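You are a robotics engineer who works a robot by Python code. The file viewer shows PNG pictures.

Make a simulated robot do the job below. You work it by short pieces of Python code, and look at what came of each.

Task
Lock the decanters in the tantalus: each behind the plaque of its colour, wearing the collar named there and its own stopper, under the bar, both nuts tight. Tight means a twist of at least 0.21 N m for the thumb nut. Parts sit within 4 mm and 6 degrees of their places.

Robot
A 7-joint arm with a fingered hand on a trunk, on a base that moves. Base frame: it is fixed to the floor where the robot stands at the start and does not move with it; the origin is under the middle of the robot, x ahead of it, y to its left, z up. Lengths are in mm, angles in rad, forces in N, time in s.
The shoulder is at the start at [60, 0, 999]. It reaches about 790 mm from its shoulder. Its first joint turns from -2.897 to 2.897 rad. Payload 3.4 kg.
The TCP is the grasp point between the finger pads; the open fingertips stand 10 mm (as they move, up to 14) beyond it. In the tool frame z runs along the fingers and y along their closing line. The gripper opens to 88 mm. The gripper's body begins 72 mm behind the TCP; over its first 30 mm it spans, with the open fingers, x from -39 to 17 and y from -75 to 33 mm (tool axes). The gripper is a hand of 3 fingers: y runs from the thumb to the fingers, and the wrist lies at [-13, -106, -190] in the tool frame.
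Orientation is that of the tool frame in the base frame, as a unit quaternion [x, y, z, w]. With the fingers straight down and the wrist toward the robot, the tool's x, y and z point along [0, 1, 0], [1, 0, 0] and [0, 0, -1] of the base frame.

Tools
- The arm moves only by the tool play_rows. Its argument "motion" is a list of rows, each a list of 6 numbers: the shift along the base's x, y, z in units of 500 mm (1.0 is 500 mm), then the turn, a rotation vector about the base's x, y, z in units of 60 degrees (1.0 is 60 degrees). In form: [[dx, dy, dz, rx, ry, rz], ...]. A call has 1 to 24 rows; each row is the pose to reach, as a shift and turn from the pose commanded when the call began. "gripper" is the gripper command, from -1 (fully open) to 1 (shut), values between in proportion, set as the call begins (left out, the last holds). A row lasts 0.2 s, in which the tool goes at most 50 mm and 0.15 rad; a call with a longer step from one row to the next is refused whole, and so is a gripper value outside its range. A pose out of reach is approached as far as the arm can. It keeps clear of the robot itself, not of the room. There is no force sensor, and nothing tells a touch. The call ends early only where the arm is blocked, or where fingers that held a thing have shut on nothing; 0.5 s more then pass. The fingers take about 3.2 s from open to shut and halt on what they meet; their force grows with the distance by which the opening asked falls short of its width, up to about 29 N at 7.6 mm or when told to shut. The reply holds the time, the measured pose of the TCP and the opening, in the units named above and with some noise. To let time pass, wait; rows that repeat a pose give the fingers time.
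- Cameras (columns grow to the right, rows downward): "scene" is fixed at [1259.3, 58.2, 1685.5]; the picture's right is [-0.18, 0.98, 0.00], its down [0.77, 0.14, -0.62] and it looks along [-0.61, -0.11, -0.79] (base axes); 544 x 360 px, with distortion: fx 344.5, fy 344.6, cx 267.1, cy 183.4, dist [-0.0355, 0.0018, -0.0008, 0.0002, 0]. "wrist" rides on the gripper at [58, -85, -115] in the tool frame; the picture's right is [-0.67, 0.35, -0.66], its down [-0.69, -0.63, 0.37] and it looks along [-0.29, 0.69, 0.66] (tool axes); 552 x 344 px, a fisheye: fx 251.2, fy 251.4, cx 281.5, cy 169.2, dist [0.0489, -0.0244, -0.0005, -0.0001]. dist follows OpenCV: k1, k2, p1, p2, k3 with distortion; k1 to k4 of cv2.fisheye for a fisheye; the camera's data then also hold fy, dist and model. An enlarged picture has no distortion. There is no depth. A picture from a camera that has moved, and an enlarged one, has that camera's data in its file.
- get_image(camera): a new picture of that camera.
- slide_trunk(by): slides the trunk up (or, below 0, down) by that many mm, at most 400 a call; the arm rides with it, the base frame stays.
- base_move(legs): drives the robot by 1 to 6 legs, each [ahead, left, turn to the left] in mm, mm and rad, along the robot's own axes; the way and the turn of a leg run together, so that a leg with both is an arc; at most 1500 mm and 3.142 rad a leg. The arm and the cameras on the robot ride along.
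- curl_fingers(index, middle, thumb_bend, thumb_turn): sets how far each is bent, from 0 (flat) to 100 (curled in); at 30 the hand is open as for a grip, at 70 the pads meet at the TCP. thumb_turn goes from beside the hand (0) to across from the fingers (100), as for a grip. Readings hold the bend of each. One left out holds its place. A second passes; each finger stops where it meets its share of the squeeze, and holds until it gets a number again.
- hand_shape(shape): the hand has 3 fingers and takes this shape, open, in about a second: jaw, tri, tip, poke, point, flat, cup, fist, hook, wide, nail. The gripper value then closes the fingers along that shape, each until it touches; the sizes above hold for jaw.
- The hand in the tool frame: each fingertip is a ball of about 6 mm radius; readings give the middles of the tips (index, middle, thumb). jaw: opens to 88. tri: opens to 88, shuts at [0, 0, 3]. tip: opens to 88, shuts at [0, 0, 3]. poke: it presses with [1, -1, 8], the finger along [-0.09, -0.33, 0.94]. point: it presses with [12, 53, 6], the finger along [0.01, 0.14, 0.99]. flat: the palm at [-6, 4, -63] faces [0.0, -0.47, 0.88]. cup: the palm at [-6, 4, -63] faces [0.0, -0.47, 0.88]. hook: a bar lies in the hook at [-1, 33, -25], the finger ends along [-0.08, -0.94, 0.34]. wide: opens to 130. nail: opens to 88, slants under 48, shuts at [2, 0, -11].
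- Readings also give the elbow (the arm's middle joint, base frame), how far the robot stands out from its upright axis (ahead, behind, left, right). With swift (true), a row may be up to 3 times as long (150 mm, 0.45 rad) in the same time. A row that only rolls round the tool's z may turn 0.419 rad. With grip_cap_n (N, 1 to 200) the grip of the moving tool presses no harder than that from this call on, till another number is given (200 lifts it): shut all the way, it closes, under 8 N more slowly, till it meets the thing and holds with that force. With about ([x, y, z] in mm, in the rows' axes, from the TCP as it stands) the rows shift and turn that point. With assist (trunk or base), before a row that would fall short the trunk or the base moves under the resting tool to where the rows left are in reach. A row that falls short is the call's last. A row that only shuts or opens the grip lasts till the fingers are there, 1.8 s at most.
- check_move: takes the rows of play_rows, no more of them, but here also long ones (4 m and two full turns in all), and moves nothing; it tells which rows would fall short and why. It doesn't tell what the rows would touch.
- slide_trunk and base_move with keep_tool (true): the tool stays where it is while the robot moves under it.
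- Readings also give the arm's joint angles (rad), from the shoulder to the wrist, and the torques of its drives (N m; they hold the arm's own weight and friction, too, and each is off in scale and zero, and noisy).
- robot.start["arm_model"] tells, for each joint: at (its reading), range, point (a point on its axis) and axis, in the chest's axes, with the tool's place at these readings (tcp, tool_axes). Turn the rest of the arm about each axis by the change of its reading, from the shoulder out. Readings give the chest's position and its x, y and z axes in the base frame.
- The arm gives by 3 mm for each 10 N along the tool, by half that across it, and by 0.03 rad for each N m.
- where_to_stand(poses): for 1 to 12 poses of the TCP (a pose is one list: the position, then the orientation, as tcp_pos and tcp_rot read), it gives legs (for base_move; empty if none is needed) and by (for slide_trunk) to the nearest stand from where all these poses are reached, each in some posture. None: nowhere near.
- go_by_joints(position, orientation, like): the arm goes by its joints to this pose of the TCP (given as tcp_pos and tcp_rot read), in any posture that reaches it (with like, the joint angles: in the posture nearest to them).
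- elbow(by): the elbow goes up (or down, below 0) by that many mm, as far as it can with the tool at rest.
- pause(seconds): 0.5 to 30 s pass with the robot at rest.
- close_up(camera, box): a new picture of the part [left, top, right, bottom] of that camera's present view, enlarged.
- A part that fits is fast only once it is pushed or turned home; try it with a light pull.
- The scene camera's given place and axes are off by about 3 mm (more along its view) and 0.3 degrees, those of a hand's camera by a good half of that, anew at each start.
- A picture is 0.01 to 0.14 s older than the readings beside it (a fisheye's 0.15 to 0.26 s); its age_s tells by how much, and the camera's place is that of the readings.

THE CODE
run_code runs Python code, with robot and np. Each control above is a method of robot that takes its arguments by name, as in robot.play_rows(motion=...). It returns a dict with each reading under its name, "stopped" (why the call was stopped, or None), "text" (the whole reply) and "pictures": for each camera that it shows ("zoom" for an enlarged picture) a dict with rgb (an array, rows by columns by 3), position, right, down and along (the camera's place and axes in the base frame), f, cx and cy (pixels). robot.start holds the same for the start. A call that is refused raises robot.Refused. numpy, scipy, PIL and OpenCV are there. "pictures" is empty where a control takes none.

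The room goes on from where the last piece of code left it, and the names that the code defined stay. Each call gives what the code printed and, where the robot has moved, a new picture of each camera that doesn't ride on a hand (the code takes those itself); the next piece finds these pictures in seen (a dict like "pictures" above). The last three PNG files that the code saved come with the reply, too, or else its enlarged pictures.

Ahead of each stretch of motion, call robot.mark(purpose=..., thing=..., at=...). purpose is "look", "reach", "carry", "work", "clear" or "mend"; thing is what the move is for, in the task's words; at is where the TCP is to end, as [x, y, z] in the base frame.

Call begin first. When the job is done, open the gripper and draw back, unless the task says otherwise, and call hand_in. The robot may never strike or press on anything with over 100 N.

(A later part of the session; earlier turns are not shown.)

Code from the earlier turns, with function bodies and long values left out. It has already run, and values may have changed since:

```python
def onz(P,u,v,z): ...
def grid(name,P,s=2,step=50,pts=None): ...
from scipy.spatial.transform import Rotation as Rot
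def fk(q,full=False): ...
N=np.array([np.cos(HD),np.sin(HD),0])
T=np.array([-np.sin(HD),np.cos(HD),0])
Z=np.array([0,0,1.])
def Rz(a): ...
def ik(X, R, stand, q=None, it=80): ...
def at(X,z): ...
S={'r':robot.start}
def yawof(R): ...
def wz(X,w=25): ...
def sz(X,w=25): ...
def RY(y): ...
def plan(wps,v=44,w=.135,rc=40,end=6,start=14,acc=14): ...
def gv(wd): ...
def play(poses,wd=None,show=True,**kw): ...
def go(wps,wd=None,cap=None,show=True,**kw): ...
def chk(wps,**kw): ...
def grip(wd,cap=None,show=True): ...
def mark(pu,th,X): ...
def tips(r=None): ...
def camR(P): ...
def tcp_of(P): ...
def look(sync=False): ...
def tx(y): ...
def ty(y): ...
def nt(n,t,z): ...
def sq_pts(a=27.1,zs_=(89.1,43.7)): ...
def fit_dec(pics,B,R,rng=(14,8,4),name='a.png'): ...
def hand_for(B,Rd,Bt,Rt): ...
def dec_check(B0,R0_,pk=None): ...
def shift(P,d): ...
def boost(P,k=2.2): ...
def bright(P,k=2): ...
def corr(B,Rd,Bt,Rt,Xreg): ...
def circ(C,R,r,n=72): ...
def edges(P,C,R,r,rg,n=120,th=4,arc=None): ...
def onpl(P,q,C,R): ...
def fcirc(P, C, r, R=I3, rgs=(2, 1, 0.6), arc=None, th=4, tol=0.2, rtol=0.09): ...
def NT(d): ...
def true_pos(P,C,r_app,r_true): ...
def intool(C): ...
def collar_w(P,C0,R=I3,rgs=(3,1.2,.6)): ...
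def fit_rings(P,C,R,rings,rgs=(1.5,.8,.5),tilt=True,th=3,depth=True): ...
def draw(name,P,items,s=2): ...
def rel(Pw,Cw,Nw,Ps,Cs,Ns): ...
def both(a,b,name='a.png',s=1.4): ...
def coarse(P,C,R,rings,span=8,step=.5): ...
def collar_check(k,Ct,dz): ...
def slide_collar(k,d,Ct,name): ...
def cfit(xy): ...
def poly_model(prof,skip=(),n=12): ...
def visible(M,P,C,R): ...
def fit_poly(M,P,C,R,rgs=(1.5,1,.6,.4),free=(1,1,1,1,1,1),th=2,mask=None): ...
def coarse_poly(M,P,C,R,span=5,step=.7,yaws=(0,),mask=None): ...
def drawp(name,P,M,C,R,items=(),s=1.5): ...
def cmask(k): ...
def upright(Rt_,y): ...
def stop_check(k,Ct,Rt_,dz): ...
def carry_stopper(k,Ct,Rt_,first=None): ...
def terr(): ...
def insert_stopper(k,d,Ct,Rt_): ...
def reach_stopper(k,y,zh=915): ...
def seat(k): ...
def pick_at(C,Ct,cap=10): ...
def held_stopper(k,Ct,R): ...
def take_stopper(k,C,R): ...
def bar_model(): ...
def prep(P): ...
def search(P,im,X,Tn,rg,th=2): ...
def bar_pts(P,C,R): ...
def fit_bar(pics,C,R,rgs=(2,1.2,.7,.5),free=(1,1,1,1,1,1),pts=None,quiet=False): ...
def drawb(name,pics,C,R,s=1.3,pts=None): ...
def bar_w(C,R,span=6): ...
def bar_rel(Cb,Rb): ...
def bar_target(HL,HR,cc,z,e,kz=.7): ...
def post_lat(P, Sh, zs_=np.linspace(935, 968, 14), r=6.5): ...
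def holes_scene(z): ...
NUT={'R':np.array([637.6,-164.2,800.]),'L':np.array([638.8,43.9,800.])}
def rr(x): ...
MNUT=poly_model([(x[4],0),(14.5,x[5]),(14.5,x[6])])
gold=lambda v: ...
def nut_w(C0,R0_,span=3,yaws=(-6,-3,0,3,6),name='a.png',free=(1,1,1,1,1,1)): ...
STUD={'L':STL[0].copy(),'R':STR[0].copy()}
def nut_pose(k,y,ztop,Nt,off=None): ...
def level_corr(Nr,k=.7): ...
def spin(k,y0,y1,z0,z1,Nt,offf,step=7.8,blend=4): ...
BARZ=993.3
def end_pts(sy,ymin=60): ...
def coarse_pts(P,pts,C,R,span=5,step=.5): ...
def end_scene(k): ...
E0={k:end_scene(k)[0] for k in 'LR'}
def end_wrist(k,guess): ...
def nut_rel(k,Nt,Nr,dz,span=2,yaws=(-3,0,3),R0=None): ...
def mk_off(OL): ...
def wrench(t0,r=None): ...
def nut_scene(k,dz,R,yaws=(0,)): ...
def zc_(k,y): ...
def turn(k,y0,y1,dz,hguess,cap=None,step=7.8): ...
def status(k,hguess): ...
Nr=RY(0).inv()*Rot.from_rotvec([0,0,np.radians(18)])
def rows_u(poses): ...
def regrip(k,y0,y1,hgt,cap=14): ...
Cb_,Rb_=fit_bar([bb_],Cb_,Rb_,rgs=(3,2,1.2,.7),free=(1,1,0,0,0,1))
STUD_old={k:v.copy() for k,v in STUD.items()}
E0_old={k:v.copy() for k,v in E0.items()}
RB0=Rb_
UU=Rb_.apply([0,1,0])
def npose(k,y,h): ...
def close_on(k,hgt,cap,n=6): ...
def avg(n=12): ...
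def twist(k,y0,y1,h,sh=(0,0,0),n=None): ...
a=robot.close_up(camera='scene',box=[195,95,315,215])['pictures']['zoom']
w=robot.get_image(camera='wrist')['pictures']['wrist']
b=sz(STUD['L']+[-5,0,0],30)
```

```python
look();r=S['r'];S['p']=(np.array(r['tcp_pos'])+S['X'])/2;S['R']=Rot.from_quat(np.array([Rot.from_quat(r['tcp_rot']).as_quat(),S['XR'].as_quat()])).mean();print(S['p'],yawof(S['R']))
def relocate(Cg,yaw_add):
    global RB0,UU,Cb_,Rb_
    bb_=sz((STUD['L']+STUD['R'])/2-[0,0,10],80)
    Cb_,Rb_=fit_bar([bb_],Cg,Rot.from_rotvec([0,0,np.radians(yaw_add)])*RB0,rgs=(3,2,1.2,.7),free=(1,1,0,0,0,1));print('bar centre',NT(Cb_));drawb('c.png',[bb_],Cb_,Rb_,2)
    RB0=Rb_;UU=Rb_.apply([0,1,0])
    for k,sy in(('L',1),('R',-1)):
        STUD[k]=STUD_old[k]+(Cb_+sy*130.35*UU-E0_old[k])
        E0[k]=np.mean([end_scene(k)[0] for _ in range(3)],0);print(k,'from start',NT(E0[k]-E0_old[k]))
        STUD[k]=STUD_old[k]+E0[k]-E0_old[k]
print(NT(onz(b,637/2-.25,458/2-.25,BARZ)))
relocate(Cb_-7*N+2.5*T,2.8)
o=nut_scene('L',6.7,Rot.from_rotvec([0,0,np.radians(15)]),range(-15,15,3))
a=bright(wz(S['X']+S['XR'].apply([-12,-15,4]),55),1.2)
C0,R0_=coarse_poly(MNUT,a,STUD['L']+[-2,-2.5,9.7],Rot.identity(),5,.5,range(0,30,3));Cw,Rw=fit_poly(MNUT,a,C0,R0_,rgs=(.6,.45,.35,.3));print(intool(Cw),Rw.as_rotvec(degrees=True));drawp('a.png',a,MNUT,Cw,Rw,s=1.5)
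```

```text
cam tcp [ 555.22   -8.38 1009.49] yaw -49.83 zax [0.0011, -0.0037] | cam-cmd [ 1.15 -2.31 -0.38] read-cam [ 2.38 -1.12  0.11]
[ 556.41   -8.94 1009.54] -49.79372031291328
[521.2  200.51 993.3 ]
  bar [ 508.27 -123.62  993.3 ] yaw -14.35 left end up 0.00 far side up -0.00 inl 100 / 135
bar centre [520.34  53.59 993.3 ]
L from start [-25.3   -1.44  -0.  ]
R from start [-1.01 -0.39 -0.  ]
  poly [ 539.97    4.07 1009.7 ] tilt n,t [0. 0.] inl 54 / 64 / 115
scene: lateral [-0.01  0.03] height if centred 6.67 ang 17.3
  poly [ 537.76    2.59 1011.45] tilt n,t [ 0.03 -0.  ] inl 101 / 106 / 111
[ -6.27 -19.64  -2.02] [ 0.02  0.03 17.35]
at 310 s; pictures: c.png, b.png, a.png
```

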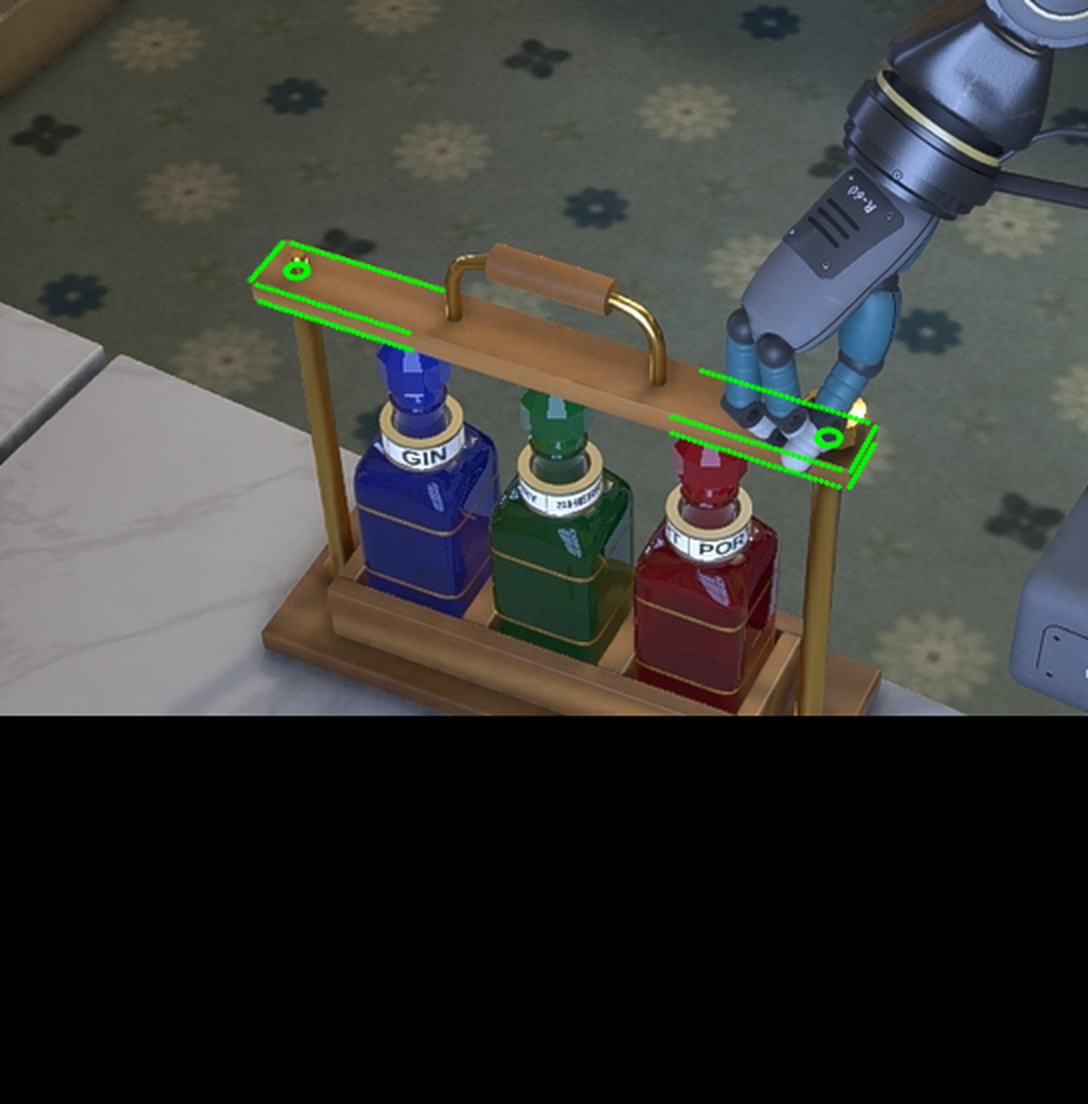

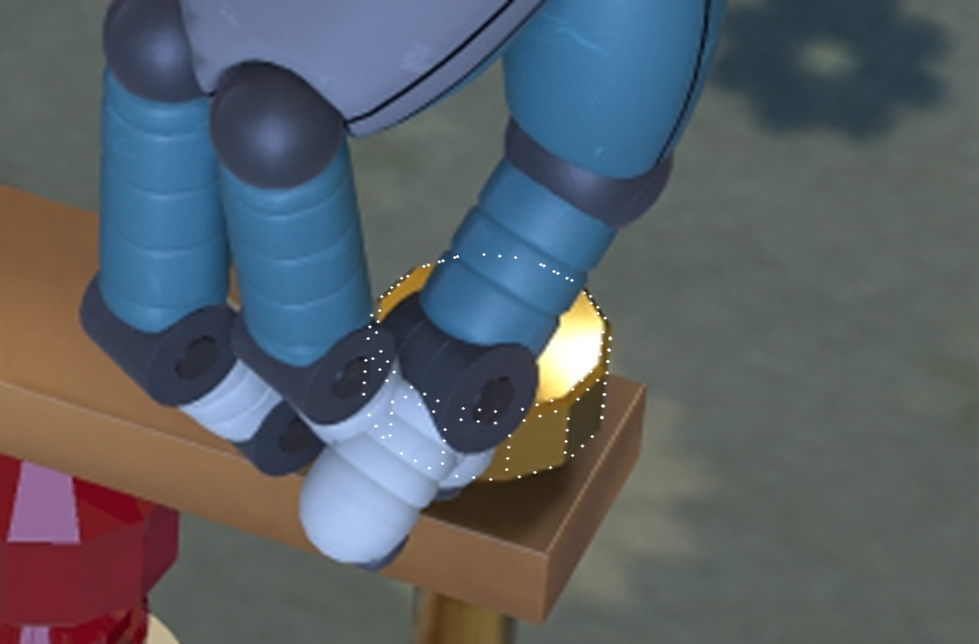

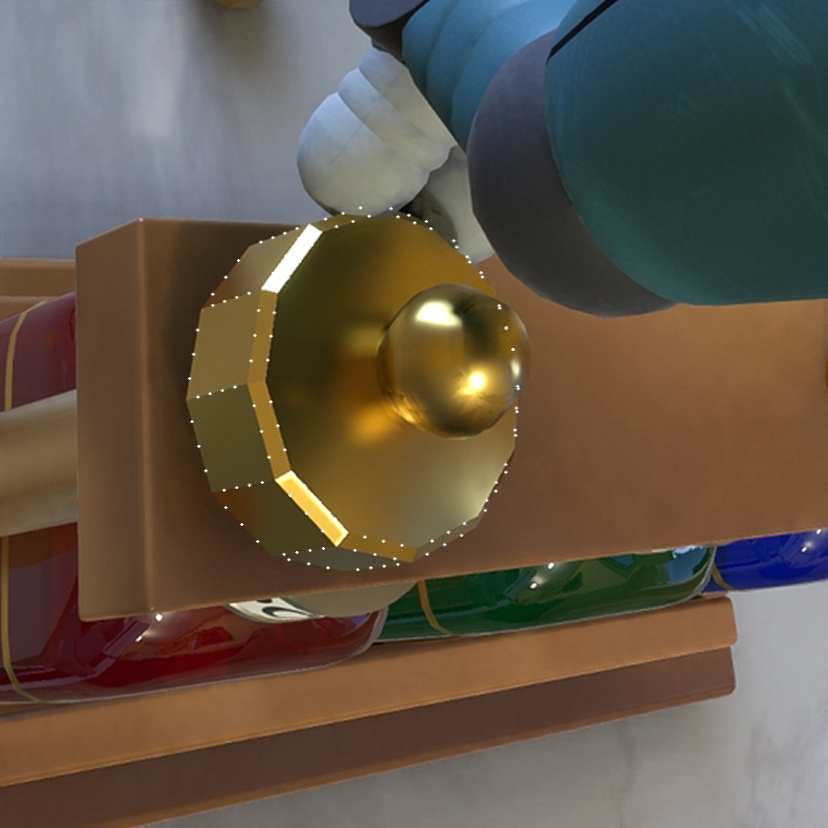

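```python
Nt=np.array([2.0,-2.4,-2.7])
g,Rg_=npose('L',-29,6.9);mark('mend','tantalus',g)
p0=S['p'].copy();R0s=S['R'];Rl=RY(-50)
ps=[(p0+Rl.apply(v),Rl) for v in ([3,2,0],[7,3,0],[10,3,0],[12,2,0],[13.5,0,0],[14,-2,0],[14,-4,0],[14,-6,0],[14,-8,0],[14,-10,0],[14,-12,0],[14,-14,0])]
play(ps,46,grip_cap_n=14);print(S['r']['fingertips'],S['r']['bend'])
ft=np.array(S['r']['fingertips']);assert ft[2,1]<-26 and ft[0,1]>26
p0=S['p'].copy();ps=[]
for f,fy in zip((.15,.45,.72,.92,1),(.1,.35,.6,.85,1)):
    X,R=npose('L',-50+21*fy,6.9);ps.append((p0+(X-p0)*f,R))
play(ps)
Cw,Rw,o=close_on('L',6.7,14)
print(S['r']['joint torques'],S['r']['fingertips'])
```

```text
cmd [ 558.14   10.78 1009.54] t 313.6 stop None tcp [556.7, 11.3, 1010.6] yaw -49.8 zax [0.001, -0.002] w 45.7 q [1.302, -0.794, 0.414, 2.442, 0.677, 0.911, -0.668] chest [327.5, 246.4, 998.6]
[[4.8, 28.6, 3.0], [-9.0, 29.0, 3.5], [0.4, -30.0, 2.1]] [49.0, 49.0, 49.0, 100.0]
cmd [ 539.47   -1.29 1009.66] t 315.0 stop None tcp [537.5, -1.2, 1010.1] yaw -29.2 zax [0.004, -0.002] w 45.7 q [1.243, -0.611, 0.211, 2.386, 0.726, 1.021, -1.162] chest [327.4, 246.3, 998.6]
cam tcp [ 537.56   -0.34 1009.01] yaw -29.17 zax [0.0039, -0.0035] | cam-cmd [-1.92  0.95 -0.65] read-cam [-0.06 -0.86  1.09]
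track err [-2.02 -0.15 -0.5 ]
  poly [ 537.49    1.82 1011.8 ] tilt n,t [ 0.03 -0.  ] inl 103 / 108 / 108
before closing [ 1.85 -1.1  -2.8 ]
[-0.11 -0.44 -0.19]
cmd [ 539.39   -1.65 1009.51] t 317.6 stop None tcp [535.8, -0.8, 1011.4] yaw -29.1 zax [0.003, 0.002] w 23.5 q [1.243, -0.604, 0.208, 2.379, 0.724, 1.028, -1.162] chest [327.3, 246.1, 998.6]
cam tcp [ 535.6    -0.49 1010.18] yaw -29.00 zax [0.0028, 0.0027] | cam-cmd [-3.79  1.15  0.67] read-cam [ 0.2  -0.31  1.22]
track err [-3.81 -0.22  0.9 ]
  poly [ 537.03    2.66 1012.11] tilt n,t [ 0.   -0.05] inl 80 / 96 / 111
nut in tool [ 3.46 -0.27 -1.92] ang -12.7 rel hand 16.3
  poly [ 539.97    4.05 1009.7 ] tilt n,t [ 0.   -0.05] inl 53 / 61 / 115
scene: lateral [-0.    0.01] height if centred 6.68 ang 17.1
bar end moved [ 0.55 -0.07  0.  ]
[-1.1, -0.51, -0.23, -3.39, 0.55, 0.24, 0.11] [[6.1, 17.7, 2.7], [-8.3, 16.3, 3.1], [-0.2, -17.5, 2.1]]
at 318 s; pictures: scene, a.png, b.png
```

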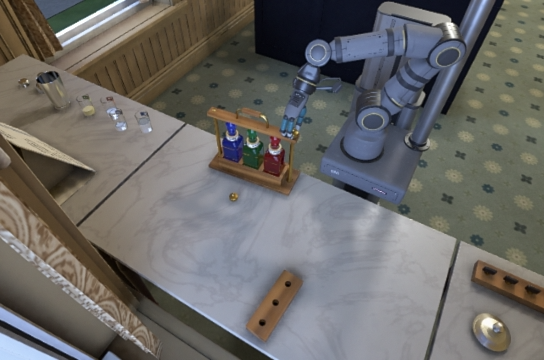

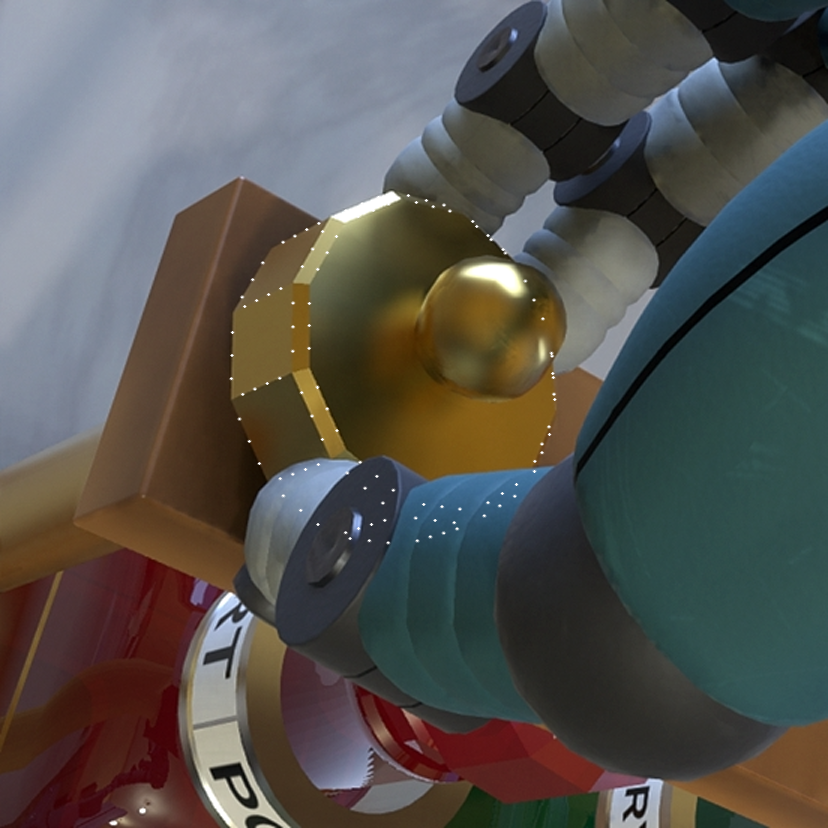

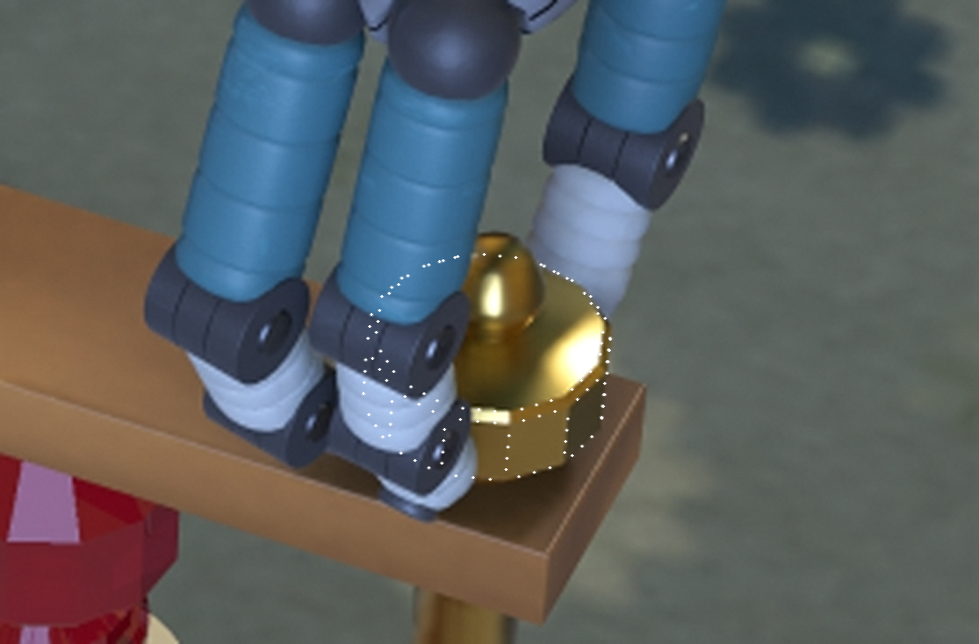

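```python
def arc(deg,n):
    c=STUD['R'].copy();p0=S['p'].copy();R0s=S['R'];w=np.ones(n);w[0]=w[-1]=.5;u=np.cumsum(w)/w.sum()
    return [(c+Rot.from_rotvec([0,0,np.radians(deg*t)]).apply(p0-c),Rot.from_rotvec([0,0,np.radians(deg*t*1.1)])*R0s) for t in u]
mark('mend','tantalus',arc(-5.6,3)[-1][0])
play(arc(-2.8,6));print(S['r']['joint torques'],S['r']['fingertips'])
relocate(Cb_+5.5*N,-2.5)
look();e=terr();Cw,Rw=nut_w(S['X']+S['XR'].apply(Nt),S['XR']*Nr,3,range(-15,15,3))
a=robot.close_up(camera='scene',box=[195,95,315,215])['pictures']['zoom'];grid('b.png',a,2)
```

```text
cmd [ 551.33   -5.09 1009.51] t 319.1 stop None tcp [546.4, -2.8, 1012.1] yaw -31.8 zax [-0.0, 0.004] w 21.3 q [1.248, -0.604, 0.262, 2.368, 0.721, 0.988, -1.079] chest [327.6, 247.9, 998.7]
[-1.27, 0.49, 1.07, -3.59, 1.14, -0.23, 0.17] [[4.7, 15.7, 2.9], [-8.6, 13.6, 1.5], [-0.5, -19.2, 2.7]]
  bar [ 512.33 -126.23  993.3 ] yaw -14.95 left end up 0.00 far side up -0.00 inl 79 / 152
bar centre [525.04  52.49 993.3 ]
L from start [-18.68  -1.45  -0.  ]
R from start [ 5.07 -0.94 -0.  ]
cam tcp [ 545.93   -2.6  1010.66] yaw -31.99 zax [-0.0007, 0.0033] | cam-cmd [-5.41  2.49  1.15] read-cam [ 0.47 -0.2   1.44]
track err [-5.65  0.61  1.51]
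  poly [ 545.42    0.62 1012.73] tilt n,t [1.79 0.03] inl 84 / 95 / 108
nut in tool [ 2.47 -2.14 -2.06] ang -13.0 rel hand 19.0
at 319 s; pictures: scene, c.png, a.png, b.png
```

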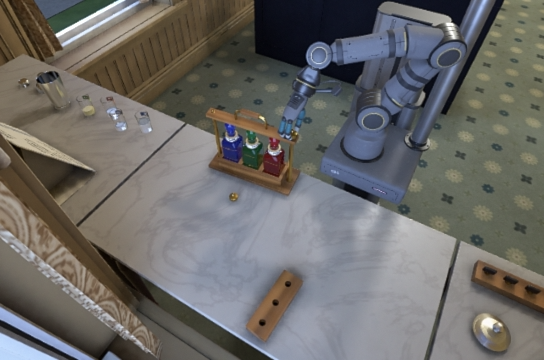

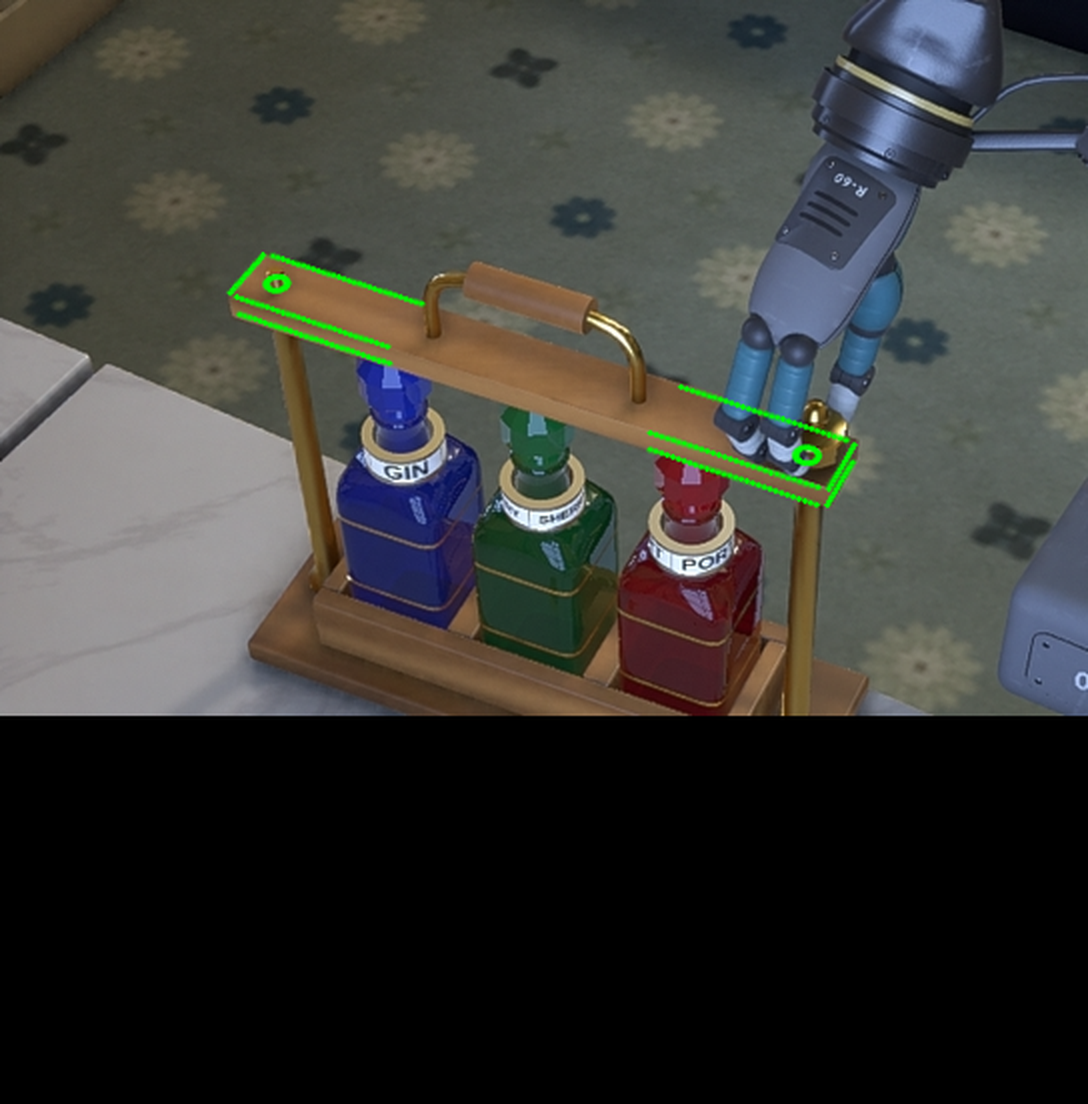

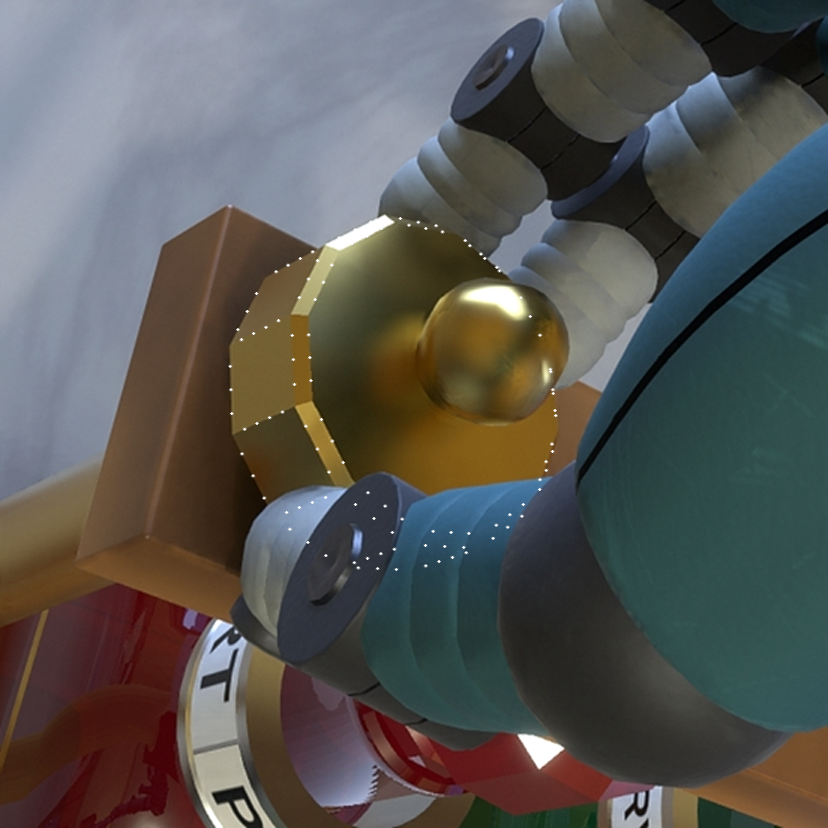

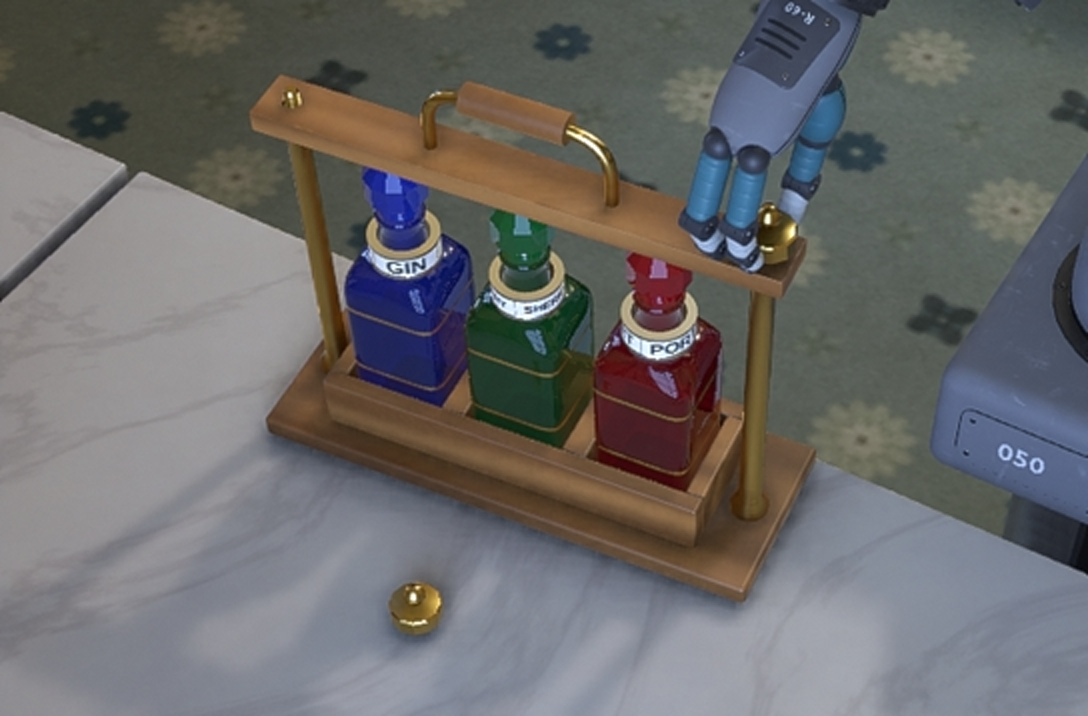

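```python
p0=S['p'].copy();g=np.array([539.39,-1.65,1009.51]);mark('mend','tantalus',g)
y0=yawof(S['R'])
play([(p0+(g-p0)*f,RY(y0+(-29.5-y0)*f)) for f in (.1,.27,.44,.58,.7,.8,.9,1)])
look();e=terr();Cw,Rw=nut_w(S['X']+S['XR'].apply(Nt),S['XR']*Nr,3,range(-15,15,3))
relocate(Cb_-4.7*N+T,.6)
```

```text
cmd [ 539.39   -1.65 1009.51] t 321.0 stop None tcp [536.8, -1.3, 1010.8] yaw -29.5 zax [0.001, 0.003] w 20.7 q [1.236, -0.604, 0.209, 2.377, 0.716, 1.021, -1.147] chest [326.8, 246.3, 999.0]
cam tcp [ 537.52   -1.08 1009.7 ] yaw -29.50 zax [-0.0005, 0.0018] | cam-cmd [-1.87  0.57  0.19] read-cam [-0.72 -0.22  1.1 ]
track err [-2.35 -0.26  0.35]
  poly [ 538.22    1.69 1011.25] tilt n,t [0.11 0.  ] inl 79 / 94 / 111
nut in tool [ 2.76 -0.75 -1.54] ang -12.3 rel hand 17.2
  bar [ 508.33 -123.61  993.3 ] yaw -14.37 left end up 0.00 far side up -0.00 inl 106 / 152
bar centre [520.38  53.62 993.3 ]
L from start [-25.21  -1.41  -0.  ]
R from start [-0.99 -0.35 -0.  ]
at 321 s; pictures: scene, a.png, c.png
```

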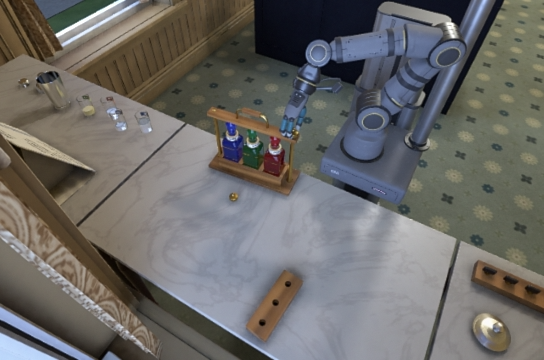

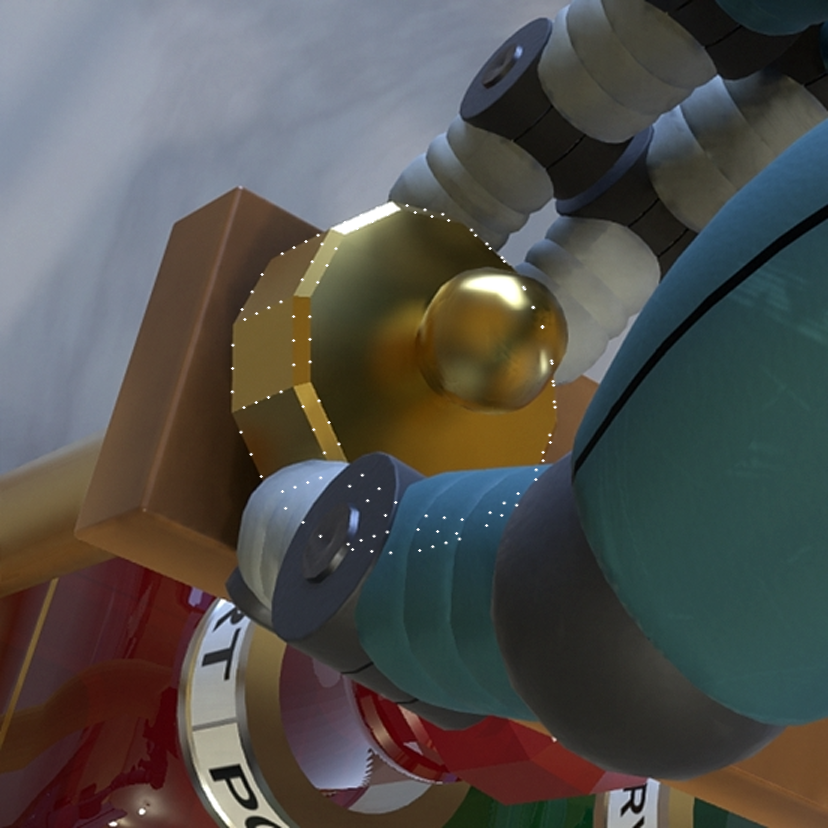

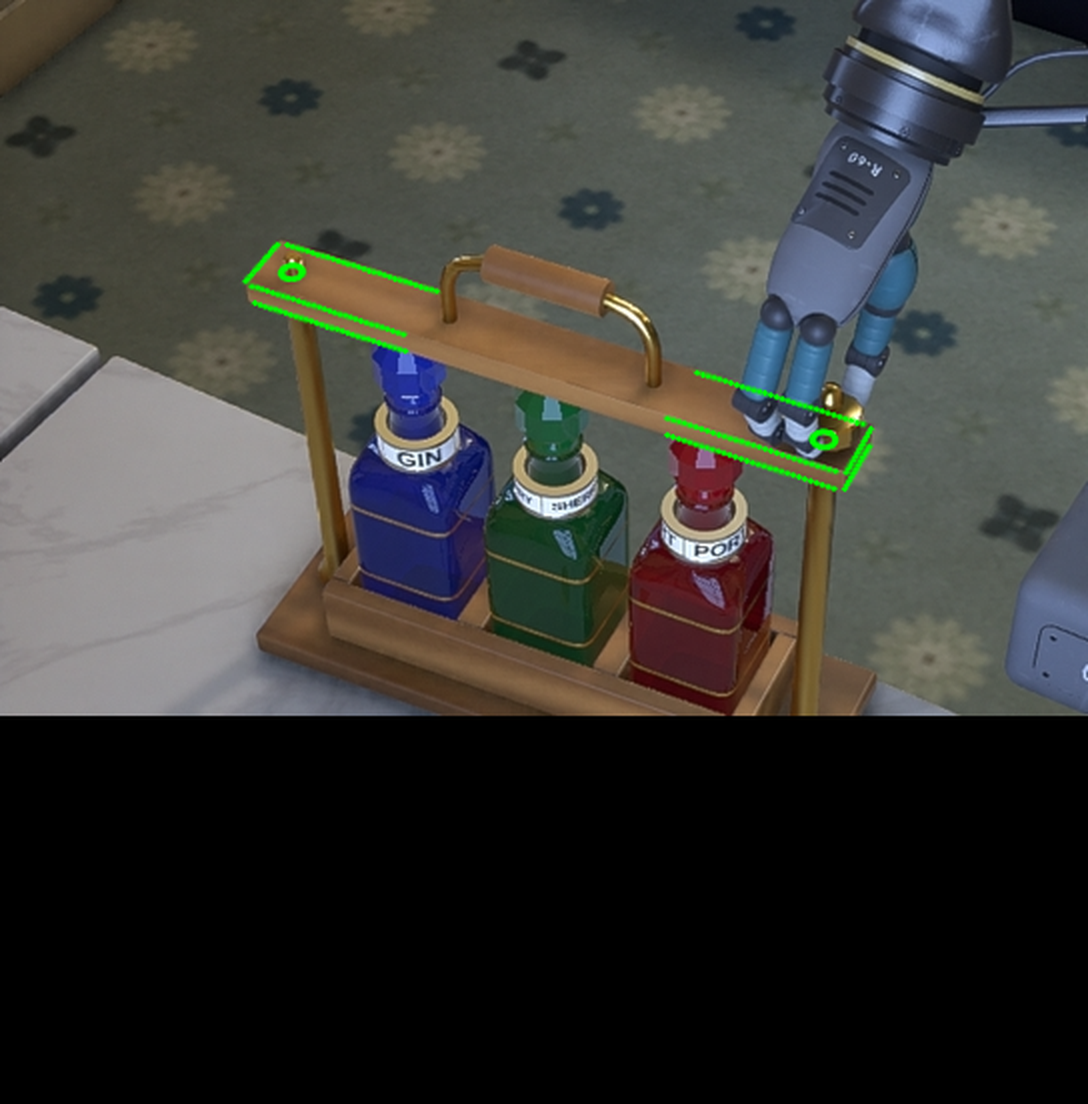

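```python
S['p']=S['p']+[-1.8,-.2,.3]
b=sz(NUT['R'],20);C0,R0_=coarse_poly(MNUT,b,at(NUT['R'],793),Rot.from_rotvec([0,0,np.radians(9)]),4,.5,(-3,0,3),mask=gold);Cs,Rs=fit_poly(MNUT,b,C0,R0_,rgs=(.8,.6,.5),free=(1,1,0,0,0,1),mask=gold);drawp('b.png',b,MNUT,Cs,Rs,s=1.8);print(Rs.as_rotvec(degrees=True),NUT)
for y in(-96,-126):
    chk([(at(S['p'],1055),-40),(at(NUT['R']+15*N+50*T,1030),y+15),(at(NUT['R'],900),y),(at(NUT['R'],792),y)])
```

```text
  poly [ 638.53 -163.85  793.  ] tilt n,t [0. 0.] inl 98 / 111 / 118
[0.   0.   8.53] {'R': array([ 637.6, -164.2,  800. ]), 'L': array([638.8,  43.9, 800. ])}
15 rows: every row is in reach
fingertips at the last pose, as now bent (base frame): [[641.0, -181.0, 790.0], [626.0, -177.0, 790.0], [641.0, -146.0, 791.0]]
19 rows: every row is in reach
fingertips at the last pose, as now bent (base frame): [[631.0, -180.0, 790.0], [621.0, -169.0, 790.0], [649.0, -150.0, 791.0]]
at 321 s; pictures: scene, b.png
```

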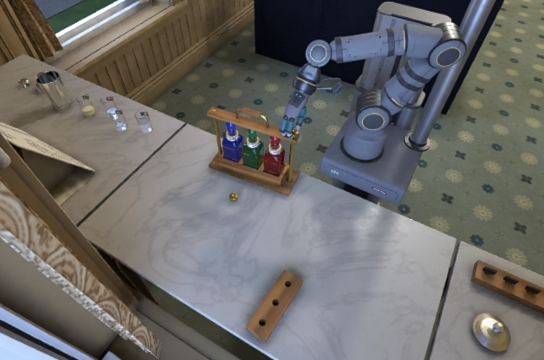

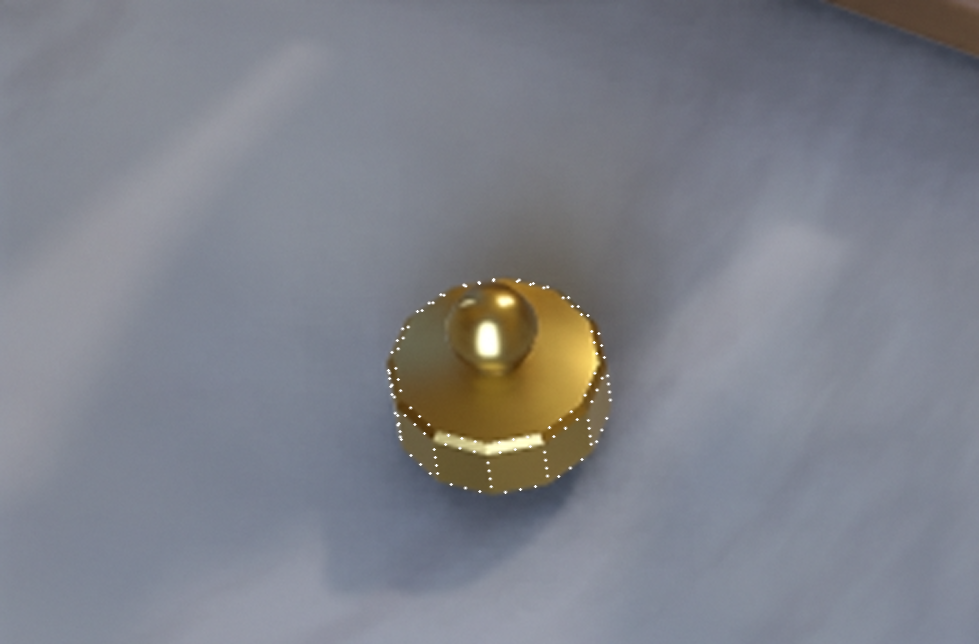

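```python
def tant_pts():
    P=[]
    for k in 'LR': P+=[at(STUD[k],z) for z in range(800,1025,8)]
    P+=[at(Cb_,993)+UU*s+np.cross(UU,Z)*w for s in range(-145,146,10) for w in(-16,16)]+[at(Cb_,1040)+UU*s for s in range(-55,56,10)]
    return np.array(P)
def armsim(ps,every=2,q=None):
    r=S['r'];q=np.array(r['joint angles']) if q is None else q;C=np.array(r['chest position']);hd=-0.3436;TP=tant_pts();Rh=Rz(hd)
    for i,(X,R) in enumerate(ps):
        q,e1,e2=ik(X,R.as_matrix(),(C,hd),q);x,r_,pj,ax=fk(q,True);pj=pj@Rh.T+C
        seg=lambda a,b:np.min(np.linalg.norm(TP[:,None]-np.linspace(a,b,25)[None],axis=2))
        if i%every==0 or i==len(ps)-1: print(i,NT(X).round(),'yaw %.0f'%yawof(R),'q',q.round(2),'elbow',NT(pj[3]).round(),'upper %.0f fore %.0f wrist %.0f hand %.0f cam %.0f'%(seg(pj[1],pj[3]),min(seg(pj[3],pj[4]),seg(pj[4],pj[5])),seg(pj[5],pj[6]),seg(pj[6],X),seg(pj[6],X+R.apply([58,-85,-115]))),'%.1f'%e1)
    return q
for y in(-97,-127,-157):
    armsim(plan([(at(S['p'],1060),-35),(at(NUT['R']+15*N+40*T,1040),max(y+20,-110)),(at(NUT['R'],900),y),(at(NUT['R'],792),y)]),3)
```

```text
0 [ 507.  178. 1024.] yaw -31 q [ 1.25 -0.62  0.22  2.35  0.7   1.05 -1.1 ] elbow [ 254.  462. 1230.] upper 251 fore 217 wrist 149 hand 6 cam 145 0.0
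3 [ 564.  151. 1053.] yaw -50 q [ 1.42 -0.53  0.52  2.14  0.6   0.92 -0.6 ] elbow [ 287.  449. 1239.] upper 251 fore 223 wrist 161 hand 66 cam 154 0.0
6 [ 652.  108. 1041.] yaw -72 q [ 1.99 -0.32  1.29  1.83  0.19  0.77  0.21] elbow [ 347.  394. 1249.] upper 251 fore 215 wrist 166 hand 129 cam 166 0.0
9 [660.  69. 936.] yaw -92 q [ 2.53 -0.56  1.8   1.88  0.24  0.59  0.55] elbow [ 424.  396. 1216.] upper 240 fore 144 wrist 118 hand 111 cam 118 0.0
12 [656.  59. 817.] yaw -97 q [ 2.77 -0.78  2.1   1.95  0.41  0.34  0.62] elbow [ 480.  385. 1172.] upper 219 fore 90 wrist 94 hand 107 cam 107 0.0
14 [656.  59. 792.] yaw -97 q [ 2.82 -0.83  2.16  1.94  0.44  0.28  0.62] elbow [ 490.  379. 1161.] upper 212 fore 82 wrist 94 hand 119 cam 119 0.0
0 [ 507.  178. 1023.] yaw -31 q [ 1.25 -0.62  0.22  2.35  0.7   1.05 -1.1 ] elbow [ 254.  462. 1230.] upper 251 fore 217 wrist 149 hand 6 cam 145 0.0
3 [ 540.  162. 1056.] yaw -49 q [ 1.4  -0.63  0.44  2.2   0.63  0.98 -0.65] elbow [ 279.  470. 1228.] upper 251 fore 232 wrist 168 hand 51 cam 161 0.0
6 [ 592.  137. 1050.] yaw -72 q [ 1.71 -0.59  0.86  2.05  0.48  0.86 -0.07] elbow [ 330.  463. 1228.] upper 251 fore 218 wrist 163 hand 82 cam 162 0.0
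9 [ 643.  112. 1043.] yaw -95 q [ 2.18 -0.68  1.32  1.78  0.38  0.97  0.46] elbow [ 404.  450. 1208.] upper 250 fore 229 wrist 180 hand 122 cam 180 0.0
12 [664.  80. 976.] yaw -116 q [ 2.51 -0.91  1.57  1.65  0.46  1.05  0.81] elbow [ 473.  435. 1158.] upper 234 fore 197 wrist 164 hand 130 cam 164 0.0
15 [656.  59. 851.] yaw -127 q [ 2.65 -1.14  1.78  1.7   0.6   0.91  1.01] elbow [ 514.  424. 1102.] upper 215 fore 140 wrist 132 hand 132 cam 132 0.0
18 [656.  59. 792.] yaw -127 q [ 2.69 -1.23  1.89  1.71  0.67  0.8   1.05] elbow [ 525.  420. 1077.] upper 208 fore 126 wrist 146 hand 148 cam 148 0.0
0 [ 507.  178. 1024.] yaw -31 q [ 1.25 -0.62  0.22  2.35  0.7   1.05 -1.1 ] elbow [ 254.  462. 1230.] upper 251 fore 217 wrist 149 hand 6 cam 145 0.0
3 [ 539.  163. 1056.] yaw -50 q [ 1.4  -0.64  0.44  2.21  0.63  0.98 -0.65] elbow [ 279.  471. 1227.] upper 251 fore 233 wrist 169 hand 50 cam 162 0.0
6 [ 589.  139. 1050.] yaw -72 q [ 1.7  -0.61  0.85  2.06  0.49  0.87 -0.08] elbow [ 329.  466. 1226.] upper 251 fore 218 wrist 163 hand 80 cam 162 0.0
9 [ 638.  114. 1044.] yaw -95 q [ 2.16 -0.69  1.29  1.8   0.39  0.98  0.45] elbow [ 402.  454. 1206.] upper 250 fore 229 wrist 179 hand 119 cam 179 0.0
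12 [ 668.   92. 1017.] yaw -118 q [ 2.51 -0.9   1.5   1.54  0.44  1.19  0.84] elbow [ 470.  434. 1162.] upper 235 fore 225 wrist 192 hand 137 cam 192 0.0
15 [661.  73. 949.] yaw -141 q [ 2.68 -1.11  1.6   1.46  0.52  1.33  1.18] elbow [ 511.  414. 1115.] upper 213 fore 193 wrist 175 hand 132 cam 175 0.0
18 [656.  59. 851.] yaw -157 q [ 2.82 -1.3   1.73  1.38  0.63  1.37  1.47] elbow [ 537.  388. 1063.] upper 186 fore 155 wrist 163 hand 157 cam 163 0.0
21 [656.  59. 792.] yaw -157 q [ 2.83 -1.4   1.81  1.39  0.69  1.28  1.52] elbow [ 542.  387. 1037.] upper 181 fore 146 wrist 176 hand 176 cam 176 0.0
at 321 s; pictures: none, as the robot has not moved
```

```python
mark('clear','left thumb nut',at(S['p'],1060))
grip(48)
NR=at(NUT['R'],793);Ct_=np.array([1.5,-2.4,-2.3])
gR=NR+[-.5,-2.5,1]-RY(-127).apply(Ct_)
mark('reach','right thumb nut',gR)
ps=plan([(at(S['p'],1062),-33),(at(NR+15*N+40*T,1045),-107),(at(gR,940),-127)],rc=[22,50],end=14)
play(ps);print(S['r']['elbow'],NT(S['r']['elbow']))
armsim(plan([(gR,-127)]),2)
o=nut_scene('L',6.7,Rot.from_rotvec([0,0,np.radians(17)]),(-3,0,3))
```

```text
cmd [ 537.59   -1.85 1009.81] t 322.4 stop None tcp [537.6, -1.5, 1010.3] yaw -29.5 zax [-0.001, 0.002] w 47.4 q [1.236, -0.604, 0.211, 2.377, 0.716, 1.019, -1.143] chest [327.1, 246.4, 999.0]
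[[4.9, 29.9, 3.8], [-10.8, 29.5, 2.5], [0.0, -31.5, 3.3]] [48.0, 49.0, 49.0, 100.0]
cmd [ 634.46 -167.71  940.  ] t 326.2 stop None tcp [634.7, -167.5, 938.6] yaw -126.8 zax [0.0, -0.0] w 47.5 q [2.642, -1.019, 1.635, 1.606, 0.506, 1.075, 0.956] chest [327.4, 245.7, 999.7]
[610.0, 225.5, 1134.5] [ 499.37  416.62 1134.5 ]
0 [654.  54. 929.] yaw -127 q [ 2.64 -1.03  1.65  1.63  0.52  1.05  0.96] elbow [ 501.  419. 1131.] upper 220 fore 170 wrist 148 hand 123 cam 148 0.0
2 [654.  54. 874.] yaw -127 q [ 2.65 -1.1   1.74  1.69  0.58  0.94  0.99] elbow [ 510.  421. 1112.] upper 216 fore 148 wrist 131 hand 128 cam 131 0.0
4 [654.  54. 812.] yaw -127 q [ 2.69 -1.19  1.85  1.72  0.64  0.83  1.03] elbow [ 522.  419. 1087.] upper 209 fore 127 wrist 138 hand 138 cam 138 0.0
6 [654.  54. 792.] yaw -127 q [ 2.7  -1.22  1.89  1.71  0.67  0.79  1.04] elbow [ 526.  417. 1078.] upper 206 fore 124 wrist 144 hand 146 cam 146 0.0
  poly [ 536.05    0.03 1009.7 ] tilt n,t [0. 0.] inl 6 / 6 / 115
scene: lateral [ 1.5  -3.35] height if centred 10.71 ang 14.0
at 326 s; pictures: scene, b.png
```

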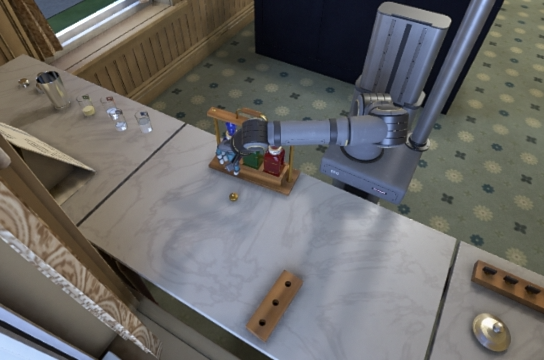

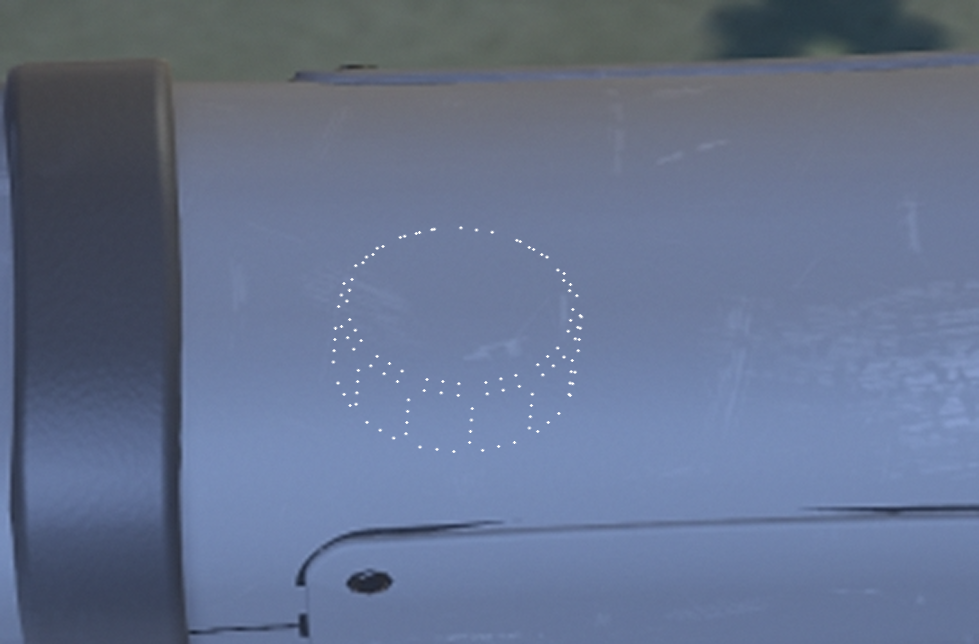

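```python
w=robot.get_image(camera='wrist')['pictures']['wrist'];grid('c.png',w,2)
go([(at(gR,822),None)],start=20,end=8);print(NT(S['r']['elbow']))
look();a=bright(wz(NR+[0,0,0],50),1.2)
C0,R0_=coarse_poly(MNUT,a,NR+[-.5,-2.5,1],Rot.from_rotvec([0,0,np.radians(9)]),7,.5,(-3,0,3));Cn,Rn=fit_poly(MNUT,a,C0,R0_,rgs=(.8,.6,.45,.35,.3),free=(1,1,1,0,0,1));drawp('a.png',a,MNUT,Cn,Rn,s=1.5);print(Rn.as_rotvec(degrees=True),intool(Cn))
grid('b.png',sz(NR+[0,0,15],35),1.8)
```

```text
cmd [ 634.46 -167.71  822.  ] t 327.7 stop None tcp [634.7, -166.0, 821.0] yaw -126.8 zax [0.0, -0.0] w 47.5 q [2.679, -1.178, 1.836, 1.712, 0.635, 0.845, 1.019] chest [327.4, 245.7, 999.7]
[ 520.81  418.72 1092.5 ]
cam tcp [ 634.82 -165.52  821.04] yaw -126.92 zax [0.0008, -0.0007] | cam-cmd [ 0.36  2.2  -0.96] read-cam [-0.12 -0.48 -0.04]
  poly [ 638.39 -165.53  794.35] tilt n,t [0. 0.] inl 102 / 111 / 111
[0.   0.   9.04] [ 2.84 -2.14 26.69]
at 328 s; pictures: scene, c.png, a.png, b.png
```

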